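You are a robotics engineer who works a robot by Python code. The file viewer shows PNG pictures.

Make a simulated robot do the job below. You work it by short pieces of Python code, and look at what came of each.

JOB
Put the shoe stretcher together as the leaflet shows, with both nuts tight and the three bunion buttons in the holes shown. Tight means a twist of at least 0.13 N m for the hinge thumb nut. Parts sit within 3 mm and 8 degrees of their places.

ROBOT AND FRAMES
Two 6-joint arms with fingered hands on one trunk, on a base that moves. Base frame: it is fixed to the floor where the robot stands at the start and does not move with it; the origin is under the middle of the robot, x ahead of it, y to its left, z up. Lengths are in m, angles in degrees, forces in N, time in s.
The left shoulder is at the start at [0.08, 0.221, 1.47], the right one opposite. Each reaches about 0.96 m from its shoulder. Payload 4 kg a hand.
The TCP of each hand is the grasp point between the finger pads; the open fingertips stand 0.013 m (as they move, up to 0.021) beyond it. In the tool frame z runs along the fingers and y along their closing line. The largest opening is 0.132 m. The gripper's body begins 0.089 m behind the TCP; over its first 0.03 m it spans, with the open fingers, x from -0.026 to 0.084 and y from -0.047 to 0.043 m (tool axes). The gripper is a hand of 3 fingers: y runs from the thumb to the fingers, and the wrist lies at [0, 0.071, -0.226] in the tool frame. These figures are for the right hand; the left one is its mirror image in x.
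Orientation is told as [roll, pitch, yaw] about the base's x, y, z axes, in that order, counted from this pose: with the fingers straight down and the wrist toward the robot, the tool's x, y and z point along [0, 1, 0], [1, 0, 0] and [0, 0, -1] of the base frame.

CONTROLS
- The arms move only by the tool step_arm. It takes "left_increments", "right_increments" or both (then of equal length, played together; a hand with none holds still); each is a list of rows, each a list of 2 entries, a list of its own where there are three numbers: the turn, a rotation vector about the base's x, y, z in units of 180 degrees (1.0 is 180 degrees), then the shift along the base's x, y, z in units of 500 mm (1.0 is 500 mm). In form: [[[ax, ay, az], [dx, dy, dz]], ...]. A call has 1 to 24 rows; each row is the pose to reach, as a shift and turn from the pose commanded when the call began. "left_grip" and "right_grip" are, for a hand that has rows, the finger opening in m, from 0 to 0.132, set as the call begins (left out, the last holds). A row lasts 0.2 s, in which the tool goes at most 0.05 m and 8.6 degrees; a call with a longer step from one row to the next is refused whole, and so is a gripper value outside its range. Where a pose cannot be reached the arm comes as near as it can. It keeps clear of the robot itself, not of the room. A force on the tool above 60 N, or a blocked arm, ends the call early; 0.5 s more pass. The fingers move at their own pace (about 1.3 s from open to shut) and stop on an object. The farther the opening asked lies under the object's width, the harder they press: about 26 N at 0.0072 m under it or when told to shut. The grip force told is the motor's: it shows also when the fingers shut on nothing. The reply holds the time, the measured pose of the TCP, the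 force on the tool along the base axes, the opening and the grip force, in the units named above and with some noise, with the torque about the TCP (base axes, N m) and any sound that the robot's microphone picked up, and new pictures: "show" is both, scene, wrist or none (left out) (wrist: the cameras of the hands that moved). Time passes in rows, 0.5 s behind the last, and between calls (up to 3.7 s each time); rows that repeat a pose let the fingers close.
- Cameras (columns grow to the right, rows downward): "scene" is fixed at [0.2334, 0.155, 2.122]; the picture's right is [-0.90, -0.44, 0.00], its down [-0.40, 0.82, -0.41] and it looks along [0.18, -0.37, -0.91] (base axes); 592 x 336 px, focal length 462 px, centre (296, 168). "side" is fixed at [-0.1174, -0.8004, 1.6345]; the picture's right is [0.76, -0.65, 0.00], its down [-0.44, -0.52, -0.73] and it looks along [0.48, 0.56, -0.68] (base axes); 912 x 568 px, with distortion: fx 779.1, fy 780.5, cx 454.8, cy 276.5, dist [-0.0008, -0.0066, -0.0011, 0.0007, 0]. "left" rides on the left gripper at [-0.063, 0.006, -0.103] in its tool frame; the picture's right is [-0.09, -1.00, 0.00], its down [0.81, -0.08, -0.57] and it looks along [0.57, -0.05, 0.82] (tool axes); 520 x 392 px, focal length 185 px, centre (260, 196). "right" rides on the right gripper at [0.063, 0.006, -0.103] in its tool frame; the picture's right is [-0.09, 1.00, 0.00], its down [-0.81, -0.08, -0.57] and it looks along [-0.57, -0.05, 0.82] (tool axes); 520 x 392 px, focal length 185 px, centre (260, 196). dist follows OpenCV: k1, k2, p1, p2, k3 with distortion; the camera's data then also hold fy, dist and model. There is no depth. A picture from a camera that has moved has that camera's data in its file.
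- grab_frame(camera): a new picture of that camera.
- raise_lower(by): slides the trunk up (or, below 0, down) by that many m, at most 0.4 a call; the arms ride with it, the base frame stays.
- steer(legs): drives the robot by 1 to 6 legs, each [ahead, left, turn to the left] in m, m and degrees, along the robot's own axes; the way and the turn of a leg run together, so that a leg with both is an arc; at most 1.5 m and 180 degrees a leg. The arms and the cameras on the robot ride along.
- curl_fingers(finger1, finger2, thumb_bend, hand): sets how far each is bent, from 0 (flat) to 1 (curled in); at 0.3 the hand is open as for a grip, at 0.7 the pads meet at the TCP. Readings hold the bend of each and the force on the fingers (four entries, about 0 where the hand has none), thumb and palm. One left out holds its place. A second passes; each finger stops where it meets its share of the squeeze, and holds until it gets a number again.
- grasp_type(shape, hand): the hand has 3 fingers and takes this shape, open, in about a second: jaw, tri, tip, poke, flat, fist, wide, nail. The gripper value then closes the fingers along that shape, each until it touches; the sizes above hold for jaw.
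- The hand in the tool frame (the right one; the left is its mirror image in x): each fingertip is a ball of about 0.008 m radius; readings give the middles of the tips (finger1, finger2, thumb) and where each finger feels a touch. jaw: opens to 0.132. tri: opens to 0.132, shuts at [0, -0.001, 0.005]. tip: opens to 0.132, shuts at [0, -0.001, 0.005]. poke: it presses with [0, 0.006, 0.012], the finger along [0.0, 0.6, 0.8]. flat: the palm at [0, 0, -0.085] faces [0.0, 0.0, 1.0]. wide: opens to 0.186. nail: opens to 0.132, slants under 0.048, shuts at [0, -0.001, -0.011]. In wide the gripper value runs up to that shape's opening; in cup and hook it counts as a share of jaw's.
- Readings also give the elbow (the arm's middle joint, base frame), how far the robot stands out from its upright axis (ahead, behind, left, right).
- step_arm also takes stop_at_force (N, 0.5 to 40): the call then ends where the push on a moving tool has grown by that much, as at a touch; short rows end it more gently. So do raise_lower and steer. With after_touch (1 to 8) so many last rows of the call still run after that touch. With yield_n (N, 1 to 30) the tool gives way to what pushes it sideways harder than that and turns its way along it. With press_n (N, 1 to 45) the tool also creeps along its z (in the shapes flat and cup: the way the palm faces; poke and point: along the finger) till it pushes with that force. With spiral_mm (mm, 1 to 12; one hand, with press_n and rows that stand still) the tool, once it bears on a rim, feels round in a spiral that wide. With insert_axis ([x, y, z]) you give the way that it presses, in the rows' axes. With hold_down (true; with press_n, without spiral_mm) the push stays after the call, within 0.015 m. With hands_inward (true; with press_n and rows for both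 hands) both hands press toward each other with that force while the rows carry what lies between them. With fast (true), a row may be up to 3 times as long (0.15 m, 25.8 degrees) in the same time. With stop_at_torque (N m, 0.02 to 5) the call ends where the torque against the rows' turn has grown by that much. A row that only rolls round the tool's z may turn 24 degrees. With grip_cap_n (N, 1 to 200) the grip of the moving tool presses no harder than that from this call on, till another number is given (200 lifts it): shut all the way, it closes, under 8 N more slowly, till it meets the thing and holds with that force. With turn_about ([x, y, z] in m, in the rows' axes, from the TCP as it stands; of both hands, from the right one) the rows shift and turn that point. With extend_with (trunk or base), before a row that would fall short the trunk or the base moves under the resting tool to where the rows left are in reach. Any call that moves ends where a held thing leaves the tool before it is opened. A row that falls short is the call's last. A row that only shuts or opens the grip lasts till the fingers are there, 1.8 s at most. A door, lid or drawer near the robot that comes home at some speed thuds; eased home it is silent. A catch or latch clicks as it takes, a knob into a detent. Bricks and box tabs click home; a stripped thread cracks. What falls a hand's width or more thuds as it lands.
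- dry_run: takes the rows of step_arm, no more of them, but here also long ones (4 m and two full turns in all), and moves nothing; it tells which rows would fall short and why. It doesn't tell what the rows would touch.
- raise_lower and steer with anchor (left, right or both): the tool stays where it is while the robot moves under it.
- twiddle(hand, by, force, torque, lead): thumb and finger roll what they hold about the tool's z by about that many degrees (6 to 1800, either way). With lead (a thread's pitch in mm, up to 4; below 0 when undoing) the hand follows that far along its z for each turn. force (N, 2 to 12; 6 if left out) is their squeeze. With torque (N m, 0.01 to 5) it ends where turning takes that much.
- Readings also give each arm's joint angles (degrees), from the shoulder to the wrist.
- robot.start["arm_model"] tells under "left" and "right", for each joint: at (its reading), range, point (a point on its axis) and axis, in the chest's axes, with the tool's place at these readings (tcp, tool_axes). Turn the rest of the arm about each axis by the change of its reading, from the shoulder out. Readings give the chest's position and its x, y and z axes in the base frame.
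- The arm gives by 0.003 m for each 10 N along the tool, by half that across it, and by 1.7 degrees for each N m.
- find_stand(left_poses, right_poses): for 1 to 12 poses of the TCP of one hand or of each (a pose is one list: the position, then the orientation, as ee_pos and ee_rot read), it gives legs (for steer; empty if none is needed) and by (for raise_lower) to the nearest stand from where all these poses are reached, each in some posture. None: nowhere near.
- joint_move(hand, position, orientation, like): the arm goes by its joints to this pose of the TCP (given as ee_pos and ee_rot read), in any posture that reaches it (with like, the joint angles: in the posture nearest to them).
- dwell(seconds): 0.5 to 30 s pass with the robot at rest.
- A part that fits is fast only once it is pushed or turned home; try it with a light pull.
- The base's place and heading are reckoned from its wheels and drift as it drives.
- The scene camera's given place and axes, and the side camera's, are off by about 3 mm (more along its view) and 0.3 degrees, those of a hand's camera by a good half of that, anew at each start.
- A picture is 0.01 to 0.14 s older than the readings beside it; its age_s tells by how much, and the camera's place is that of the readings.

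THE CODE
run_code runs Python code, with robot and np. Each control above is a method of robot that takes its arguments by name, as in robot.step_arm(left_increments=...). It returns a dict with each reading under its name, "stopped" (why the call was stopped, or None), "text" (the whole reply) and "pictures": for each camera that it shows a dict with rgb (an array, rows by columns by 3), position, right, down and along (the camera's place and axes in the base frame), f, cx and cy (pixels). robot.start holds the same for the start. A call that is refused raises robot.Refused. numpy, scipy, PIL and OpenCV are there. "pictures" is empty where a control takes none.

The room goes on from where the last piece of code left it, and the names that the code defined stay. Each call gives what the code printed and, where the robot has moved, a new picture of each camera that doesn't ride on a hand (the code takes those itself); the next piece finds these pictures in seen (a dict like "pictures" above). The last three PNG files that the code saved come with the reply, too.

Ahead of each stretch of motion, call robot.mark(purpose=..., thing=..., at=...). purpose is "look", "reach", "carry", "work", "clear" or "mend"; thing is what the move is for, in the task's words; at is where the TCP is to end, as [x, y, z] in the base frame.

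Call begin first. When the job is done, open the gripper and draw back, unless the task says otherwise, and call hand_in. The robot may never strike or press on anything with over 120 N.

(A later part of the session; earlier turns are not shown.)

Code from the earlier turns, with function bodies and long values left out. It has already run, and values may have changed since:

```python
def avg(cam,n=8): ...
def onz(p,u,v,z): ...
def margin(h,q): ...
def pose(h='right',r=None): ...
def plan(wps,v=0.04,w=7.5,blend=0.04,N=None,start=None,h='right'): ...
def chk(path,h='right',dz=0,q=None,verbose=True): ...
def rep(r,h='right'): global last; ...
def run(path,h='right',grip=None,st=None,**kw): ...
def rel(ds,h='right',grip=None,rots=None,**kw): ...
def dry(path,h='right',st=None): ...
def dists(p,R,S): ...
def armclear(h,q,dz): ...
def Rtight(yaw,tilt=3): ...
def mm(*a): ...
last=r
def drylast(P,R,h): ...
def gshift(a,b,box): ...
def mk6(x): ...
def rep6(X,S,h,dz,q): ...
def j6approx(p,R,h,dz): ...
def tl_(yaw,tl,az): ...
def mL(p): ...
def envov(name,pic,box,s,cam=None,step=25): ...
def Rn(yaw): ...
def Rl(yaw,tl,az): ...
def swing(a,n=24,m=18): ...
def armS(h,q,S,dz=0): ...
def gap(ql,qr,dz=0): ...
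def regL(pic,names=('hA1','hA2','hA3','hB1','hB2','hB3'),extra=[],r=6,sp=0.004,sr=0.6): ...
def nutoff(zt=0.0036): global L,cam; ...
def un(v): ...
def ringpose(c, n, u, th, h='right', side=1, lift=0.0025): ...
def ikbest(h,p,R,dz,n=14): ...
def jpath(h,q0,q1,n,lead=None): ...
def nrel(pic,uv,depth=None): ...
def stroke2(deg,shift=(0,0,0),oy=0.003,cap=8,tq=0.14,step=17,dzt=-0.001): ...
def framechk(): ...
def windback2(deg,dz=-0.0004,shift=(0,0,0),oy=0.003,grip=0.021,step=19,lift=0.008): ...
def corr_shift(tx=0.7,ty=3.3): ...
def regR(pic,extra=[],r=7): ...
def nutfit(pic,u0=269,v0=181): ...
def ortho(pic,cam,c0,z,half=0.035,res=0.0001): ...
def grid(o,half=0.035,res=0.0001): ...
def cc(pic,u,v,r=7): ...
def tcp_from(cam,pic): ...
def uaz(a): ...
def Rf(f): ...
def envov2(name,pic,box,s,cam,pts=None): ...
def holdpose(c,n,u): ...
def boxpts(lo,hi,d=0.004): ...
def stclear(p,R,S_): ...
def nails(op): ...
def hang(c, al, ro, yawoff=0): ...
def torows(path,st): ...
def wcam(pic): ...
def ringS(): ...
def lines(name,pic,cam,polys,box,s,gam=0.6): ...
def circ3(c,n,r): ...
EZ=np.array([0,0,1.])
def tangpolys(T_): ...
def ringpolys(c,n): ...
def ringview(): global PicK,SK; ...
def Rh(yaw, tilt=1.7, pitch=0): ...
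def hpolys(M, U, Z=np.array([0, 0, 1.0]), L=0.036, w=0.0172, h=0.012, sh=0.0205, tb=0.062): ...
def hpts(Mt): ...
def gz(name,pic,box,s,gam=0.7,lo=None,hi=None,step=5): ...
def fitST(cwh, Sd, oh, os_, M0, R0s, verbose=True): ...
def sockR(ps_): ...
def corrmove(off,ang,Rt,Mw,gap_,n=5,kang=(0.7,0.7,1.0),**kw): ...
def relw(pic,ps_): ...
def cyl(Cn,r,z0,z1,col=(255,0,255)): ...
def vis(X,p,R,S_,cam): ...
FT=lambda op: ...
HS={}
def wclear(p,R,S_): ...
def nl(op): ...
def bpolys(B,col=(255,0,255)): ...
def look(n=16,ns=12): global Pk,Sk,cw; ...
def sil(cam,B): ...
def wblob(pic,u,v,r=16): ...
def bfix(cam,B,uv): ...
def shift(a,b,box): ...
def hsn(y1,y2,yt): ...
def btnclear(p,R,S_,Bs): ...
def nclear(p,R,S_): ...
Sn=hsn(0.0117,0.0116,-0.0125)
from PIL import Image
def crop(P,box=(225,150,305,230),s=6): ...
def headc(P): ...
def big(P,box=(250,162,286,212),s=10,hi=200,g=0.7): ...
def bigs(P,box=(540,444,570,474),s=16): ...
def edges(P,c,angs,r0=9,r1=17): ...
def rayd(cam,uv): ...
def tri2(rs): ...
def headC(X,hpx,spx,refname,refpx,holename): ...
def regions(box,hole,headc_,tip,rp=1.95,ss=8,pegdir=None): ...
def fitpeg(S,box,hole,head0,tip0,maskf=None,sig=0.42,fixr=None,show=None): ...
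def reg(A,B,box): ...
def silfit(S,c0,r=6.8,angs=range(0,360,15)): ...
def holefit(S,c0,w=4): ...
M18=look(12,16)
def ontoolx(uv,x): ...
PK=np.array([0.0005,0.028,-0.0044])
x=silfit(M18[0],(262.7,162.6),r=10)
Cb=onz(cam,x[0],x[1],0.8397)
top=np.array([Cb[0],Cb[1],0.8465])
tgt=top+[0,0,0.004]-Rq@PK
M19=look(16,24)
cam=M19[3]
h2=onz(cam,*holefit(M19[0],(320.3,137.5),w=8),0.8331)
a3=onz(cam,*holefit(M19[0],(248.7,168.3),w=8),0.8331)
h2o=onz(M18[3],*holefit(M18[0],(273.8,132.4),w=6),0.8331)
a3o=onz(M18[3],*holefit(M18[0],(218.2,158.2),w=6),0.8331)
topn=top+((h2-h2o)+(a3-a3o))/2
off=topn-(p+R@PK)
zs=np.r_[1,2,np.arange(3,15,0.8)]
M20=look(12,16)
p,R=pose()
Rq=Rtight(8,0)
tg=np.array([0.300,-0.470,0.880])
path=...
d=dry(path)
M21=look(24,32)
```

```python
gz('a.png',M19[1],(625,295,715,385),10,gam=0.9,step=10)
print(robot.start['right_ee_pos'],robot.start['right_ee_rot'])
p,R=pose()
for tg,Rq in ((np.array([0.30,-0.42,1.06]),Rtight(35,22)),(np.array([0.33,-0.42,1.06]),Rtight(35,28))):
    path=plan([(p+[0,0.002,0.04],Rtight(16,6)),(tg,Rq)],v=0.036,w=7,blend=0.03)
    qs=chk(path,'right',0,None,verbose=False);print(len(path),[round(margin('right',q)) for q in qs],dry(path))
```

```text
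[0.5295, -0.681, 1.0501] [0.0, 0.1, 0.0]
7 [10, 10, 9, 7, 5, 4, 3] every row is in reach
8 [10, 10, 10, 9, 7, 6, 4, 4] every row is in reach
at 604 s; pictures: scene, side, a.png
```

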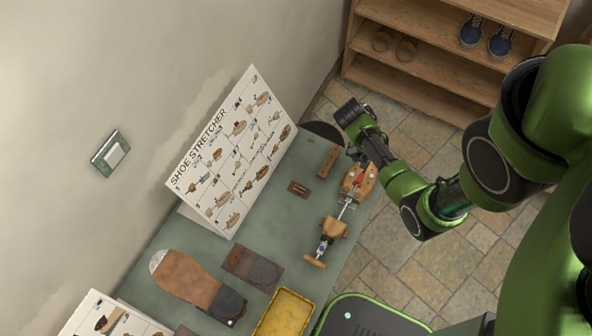

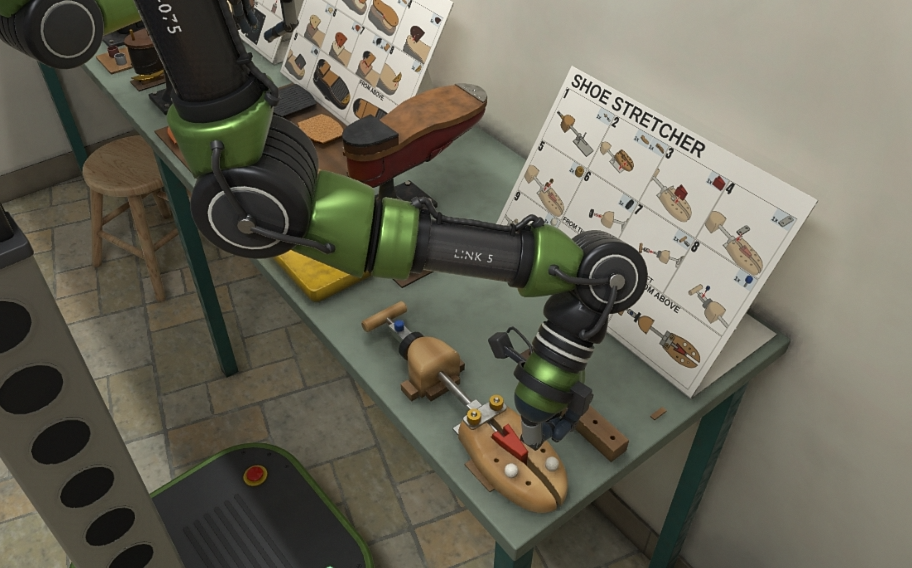

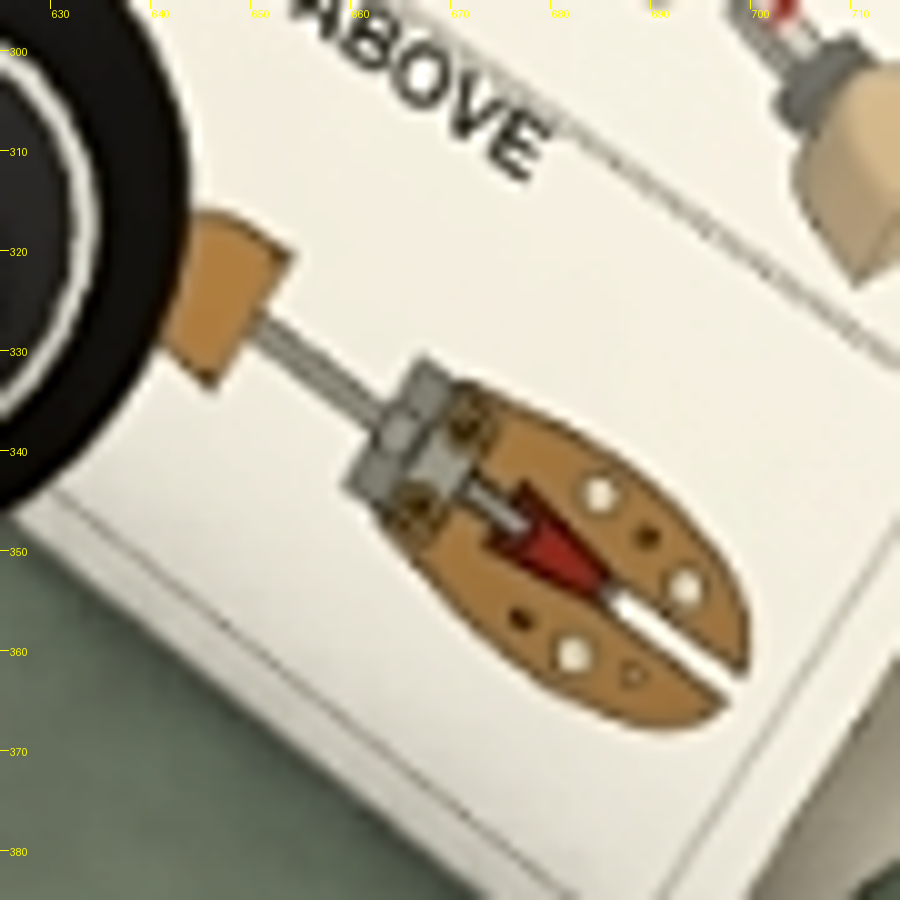

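```python
p,R=pose();best=None
for tg,Rq in ((np.array([0.34,-0.57,1.03]),Rtight(20,18)),(np.array([0.33,-0.58,1.03]),Rtight(30,15)),(np.array([0.33,-0.56,1.02]),Rtight(35,20))):
    path=plan([(p+[0.003,-0.008,0.035],Rtight(13,4)),(tg,Rq)],v=0.036,w=7,blend=0.03)
    qs=chk(path,'right',0,None,verbose=False);m=[round(margin('right',q)) for q in qs]
    cl=min(dists(a,b,Sn).min() for a,b in path)*1e3;ac=min(armclear('right',q,0) for q in qs)
    print(len(path),m,round(cl),round(ac),dry(path))
    if best is None or min(m)>best[0]: best=(min(m),path,tg)
_,path,tg=best
assert 'every row' in dry(path)
robot.mark(purpose='clear',thing='shoe stretcher',at=tg.tolist())
run(path)
rep(robot.grasp_type(shape='jaw',hand='right'),'right')
F=look(8,32)
gz('a.png',F[1],(350,290,590,525),4,gam=0.85,step=20)
Image.fromarray((255*(F[0]['rgb']/255.)**0.7).astype(np.uint8)).resize((1040,784),Image.BICUBIC).save('b.png')
```

```text
7 [9, 9, 9, 8, 7, 7, 6] 225 268 every row is in reach
7 [9, 9, 10, 10, 10, 10, 10] 226 268 every row is in reach
7 [9, 10, 11, 12, 13, 13, 13] 225 266 every row is in reach
t 605.8 stopped None
  ee_pos [0.3301, -0.5804, 1.0283];  ee_rot [0.3, -14.5, 29.9];  force [0.3, 0.0, 0.6];  moment [-0.03, -0.02, 0.03];  gripper_width 0.0;  grasp_force 0.0;  finger forces [0.0, 0.0, 0.1, 0.0, 0.0, 0.0];  fingertips [[0.0122, 0.0134, -0.0243], [-0.0129, 0.0129, -0.0231], [0.0006, 0.0272, -0.0153]];  joint angles [53.8, 9.2, 0.0, 94.3, -26.1, -105.1, -90.4]; chest [0.0022, -0.0002, 1.5866]
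  | right joints allow a turn about the tool's z of: [10.0, -80.0]
t 606.7 stopped None
  ee_pos [0.3299, -0.5809, 1.0285];  ee_rot [0.3, -14.6, 29.8];  force [0.2, -0.2, -0.3];  moment [0.02, -0.03, -0.03];  gripper_width 0.1312;  grasp_force 0.2;  finger forces [0.1, 0.1, 0.1, 0.1, 0.0, 0.0];  fingertips [[0.0122, 0.0711, 0.0053], [-0.0121, 0.0715, 0.006], [0.0001, -0.0694, 0.0058]];  joint angles [53.8, 9.2, 0.0, 94.3, -26.2, -105.1, -90.3]; chest [0.0021, 0.0, 1.5866]
at 607 s; pictures: scene, side, a.png, b.png
```

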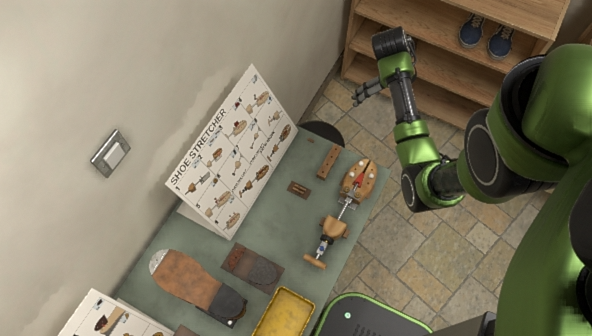

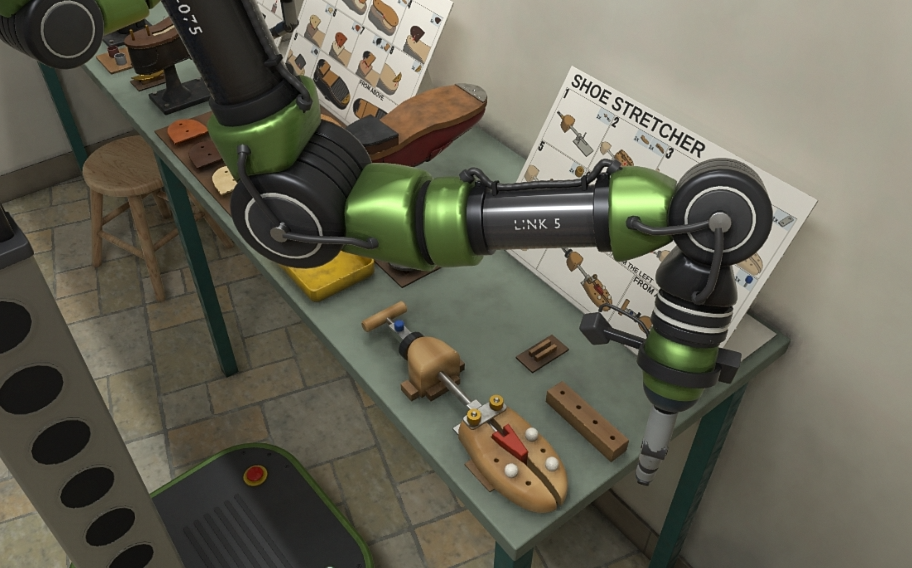

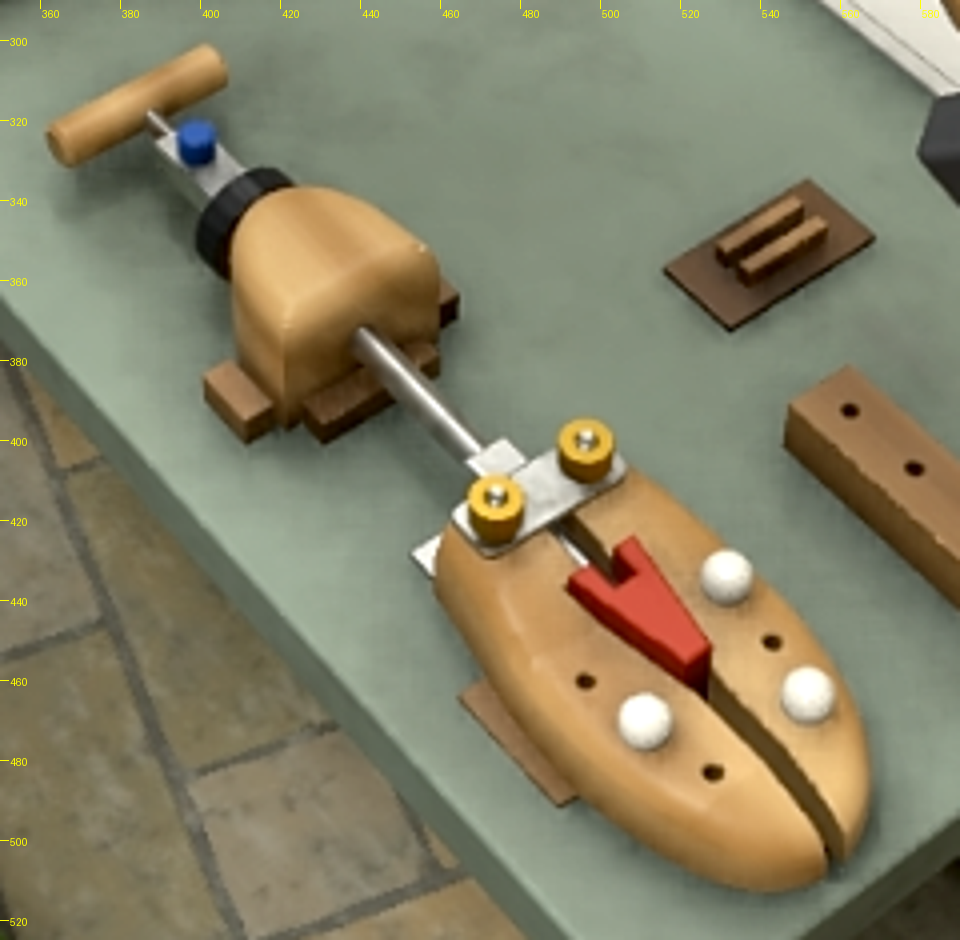

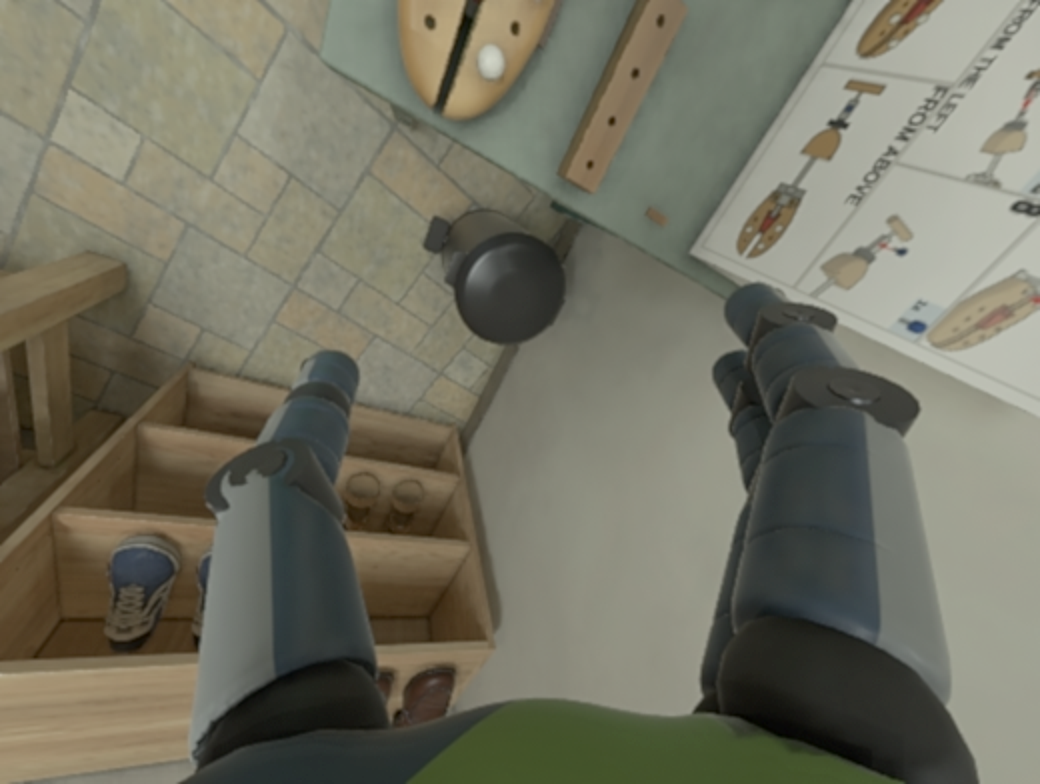

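```python
s0=robot.start['pictures']['side']['rgb'];s1=F[1]['rgb']
Image.fromarray(np.vstack([s0[:, 60:860],s1[:, 60:860]])).save('a.png')
c0=robot.start['pictures']['scene']['rgb'];c1=avg('scene',8)['rgb']
Image.fromarray(np.hstack([c0[50:336,50:420],c1[50:336,50:420]])).resize((1480,572),Image.BICUBIC).save('b.png')
```

```text
at 607 s; pictures: a.png, b.png
```

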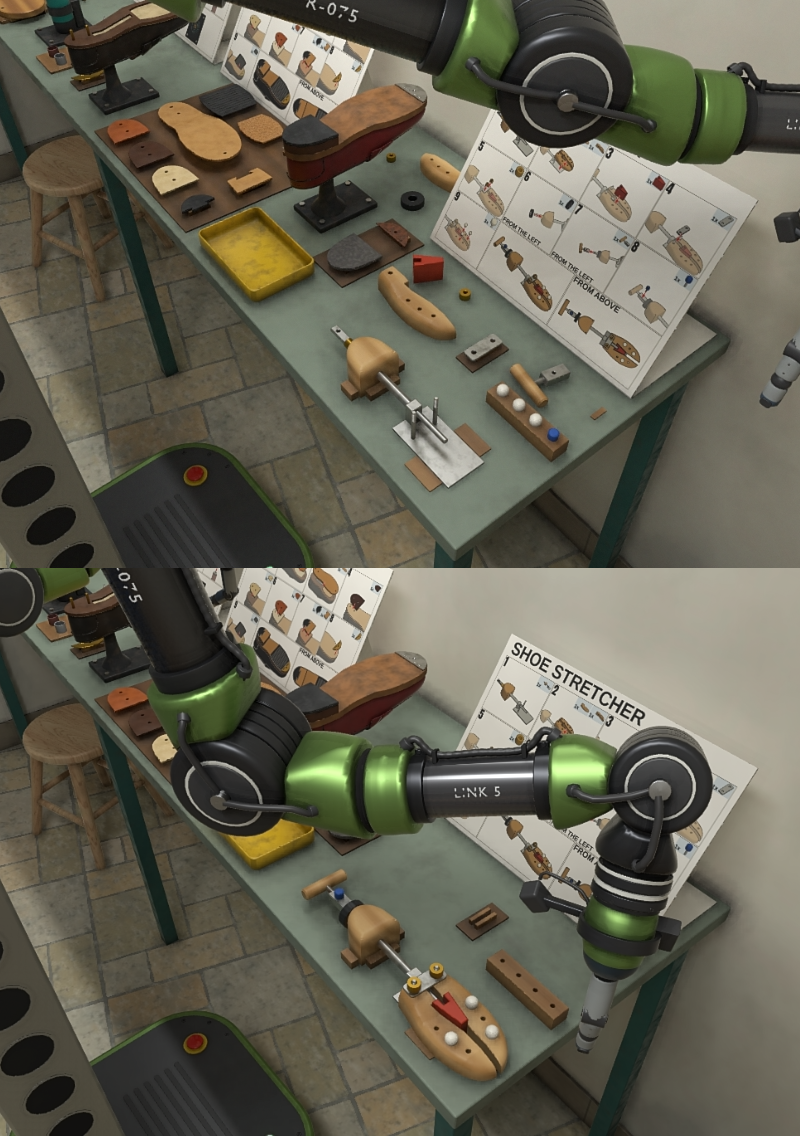

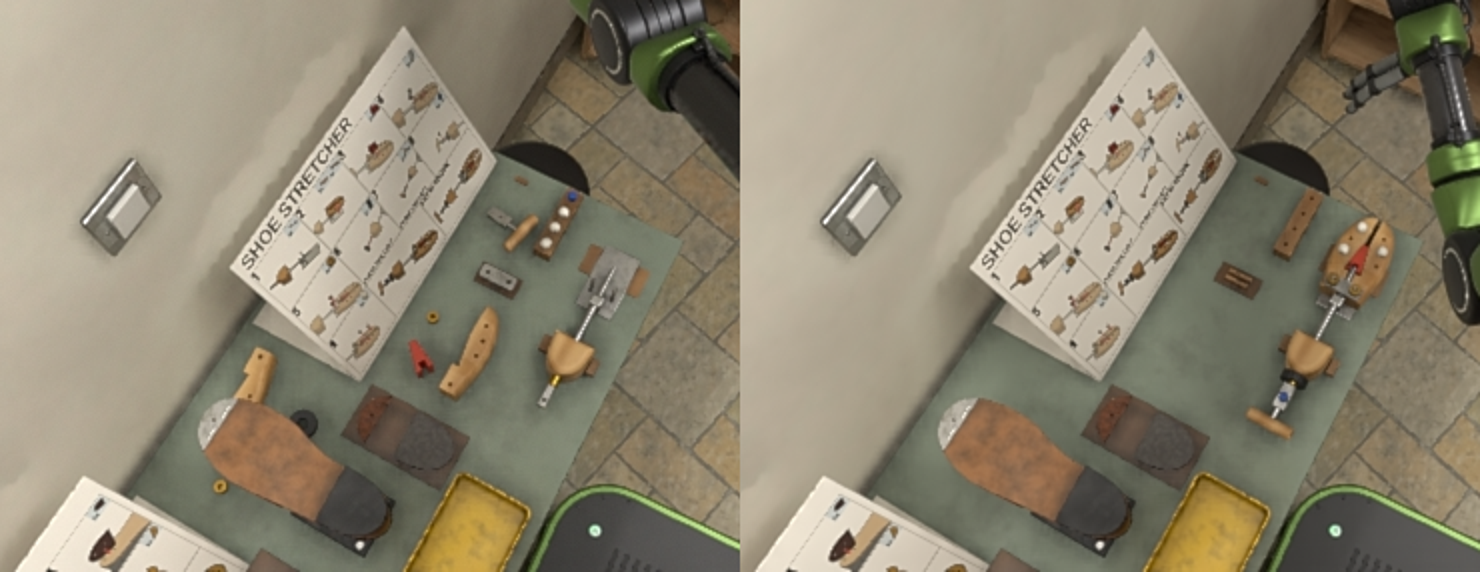

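Request:
hand_in()

```text
Handed in.
```

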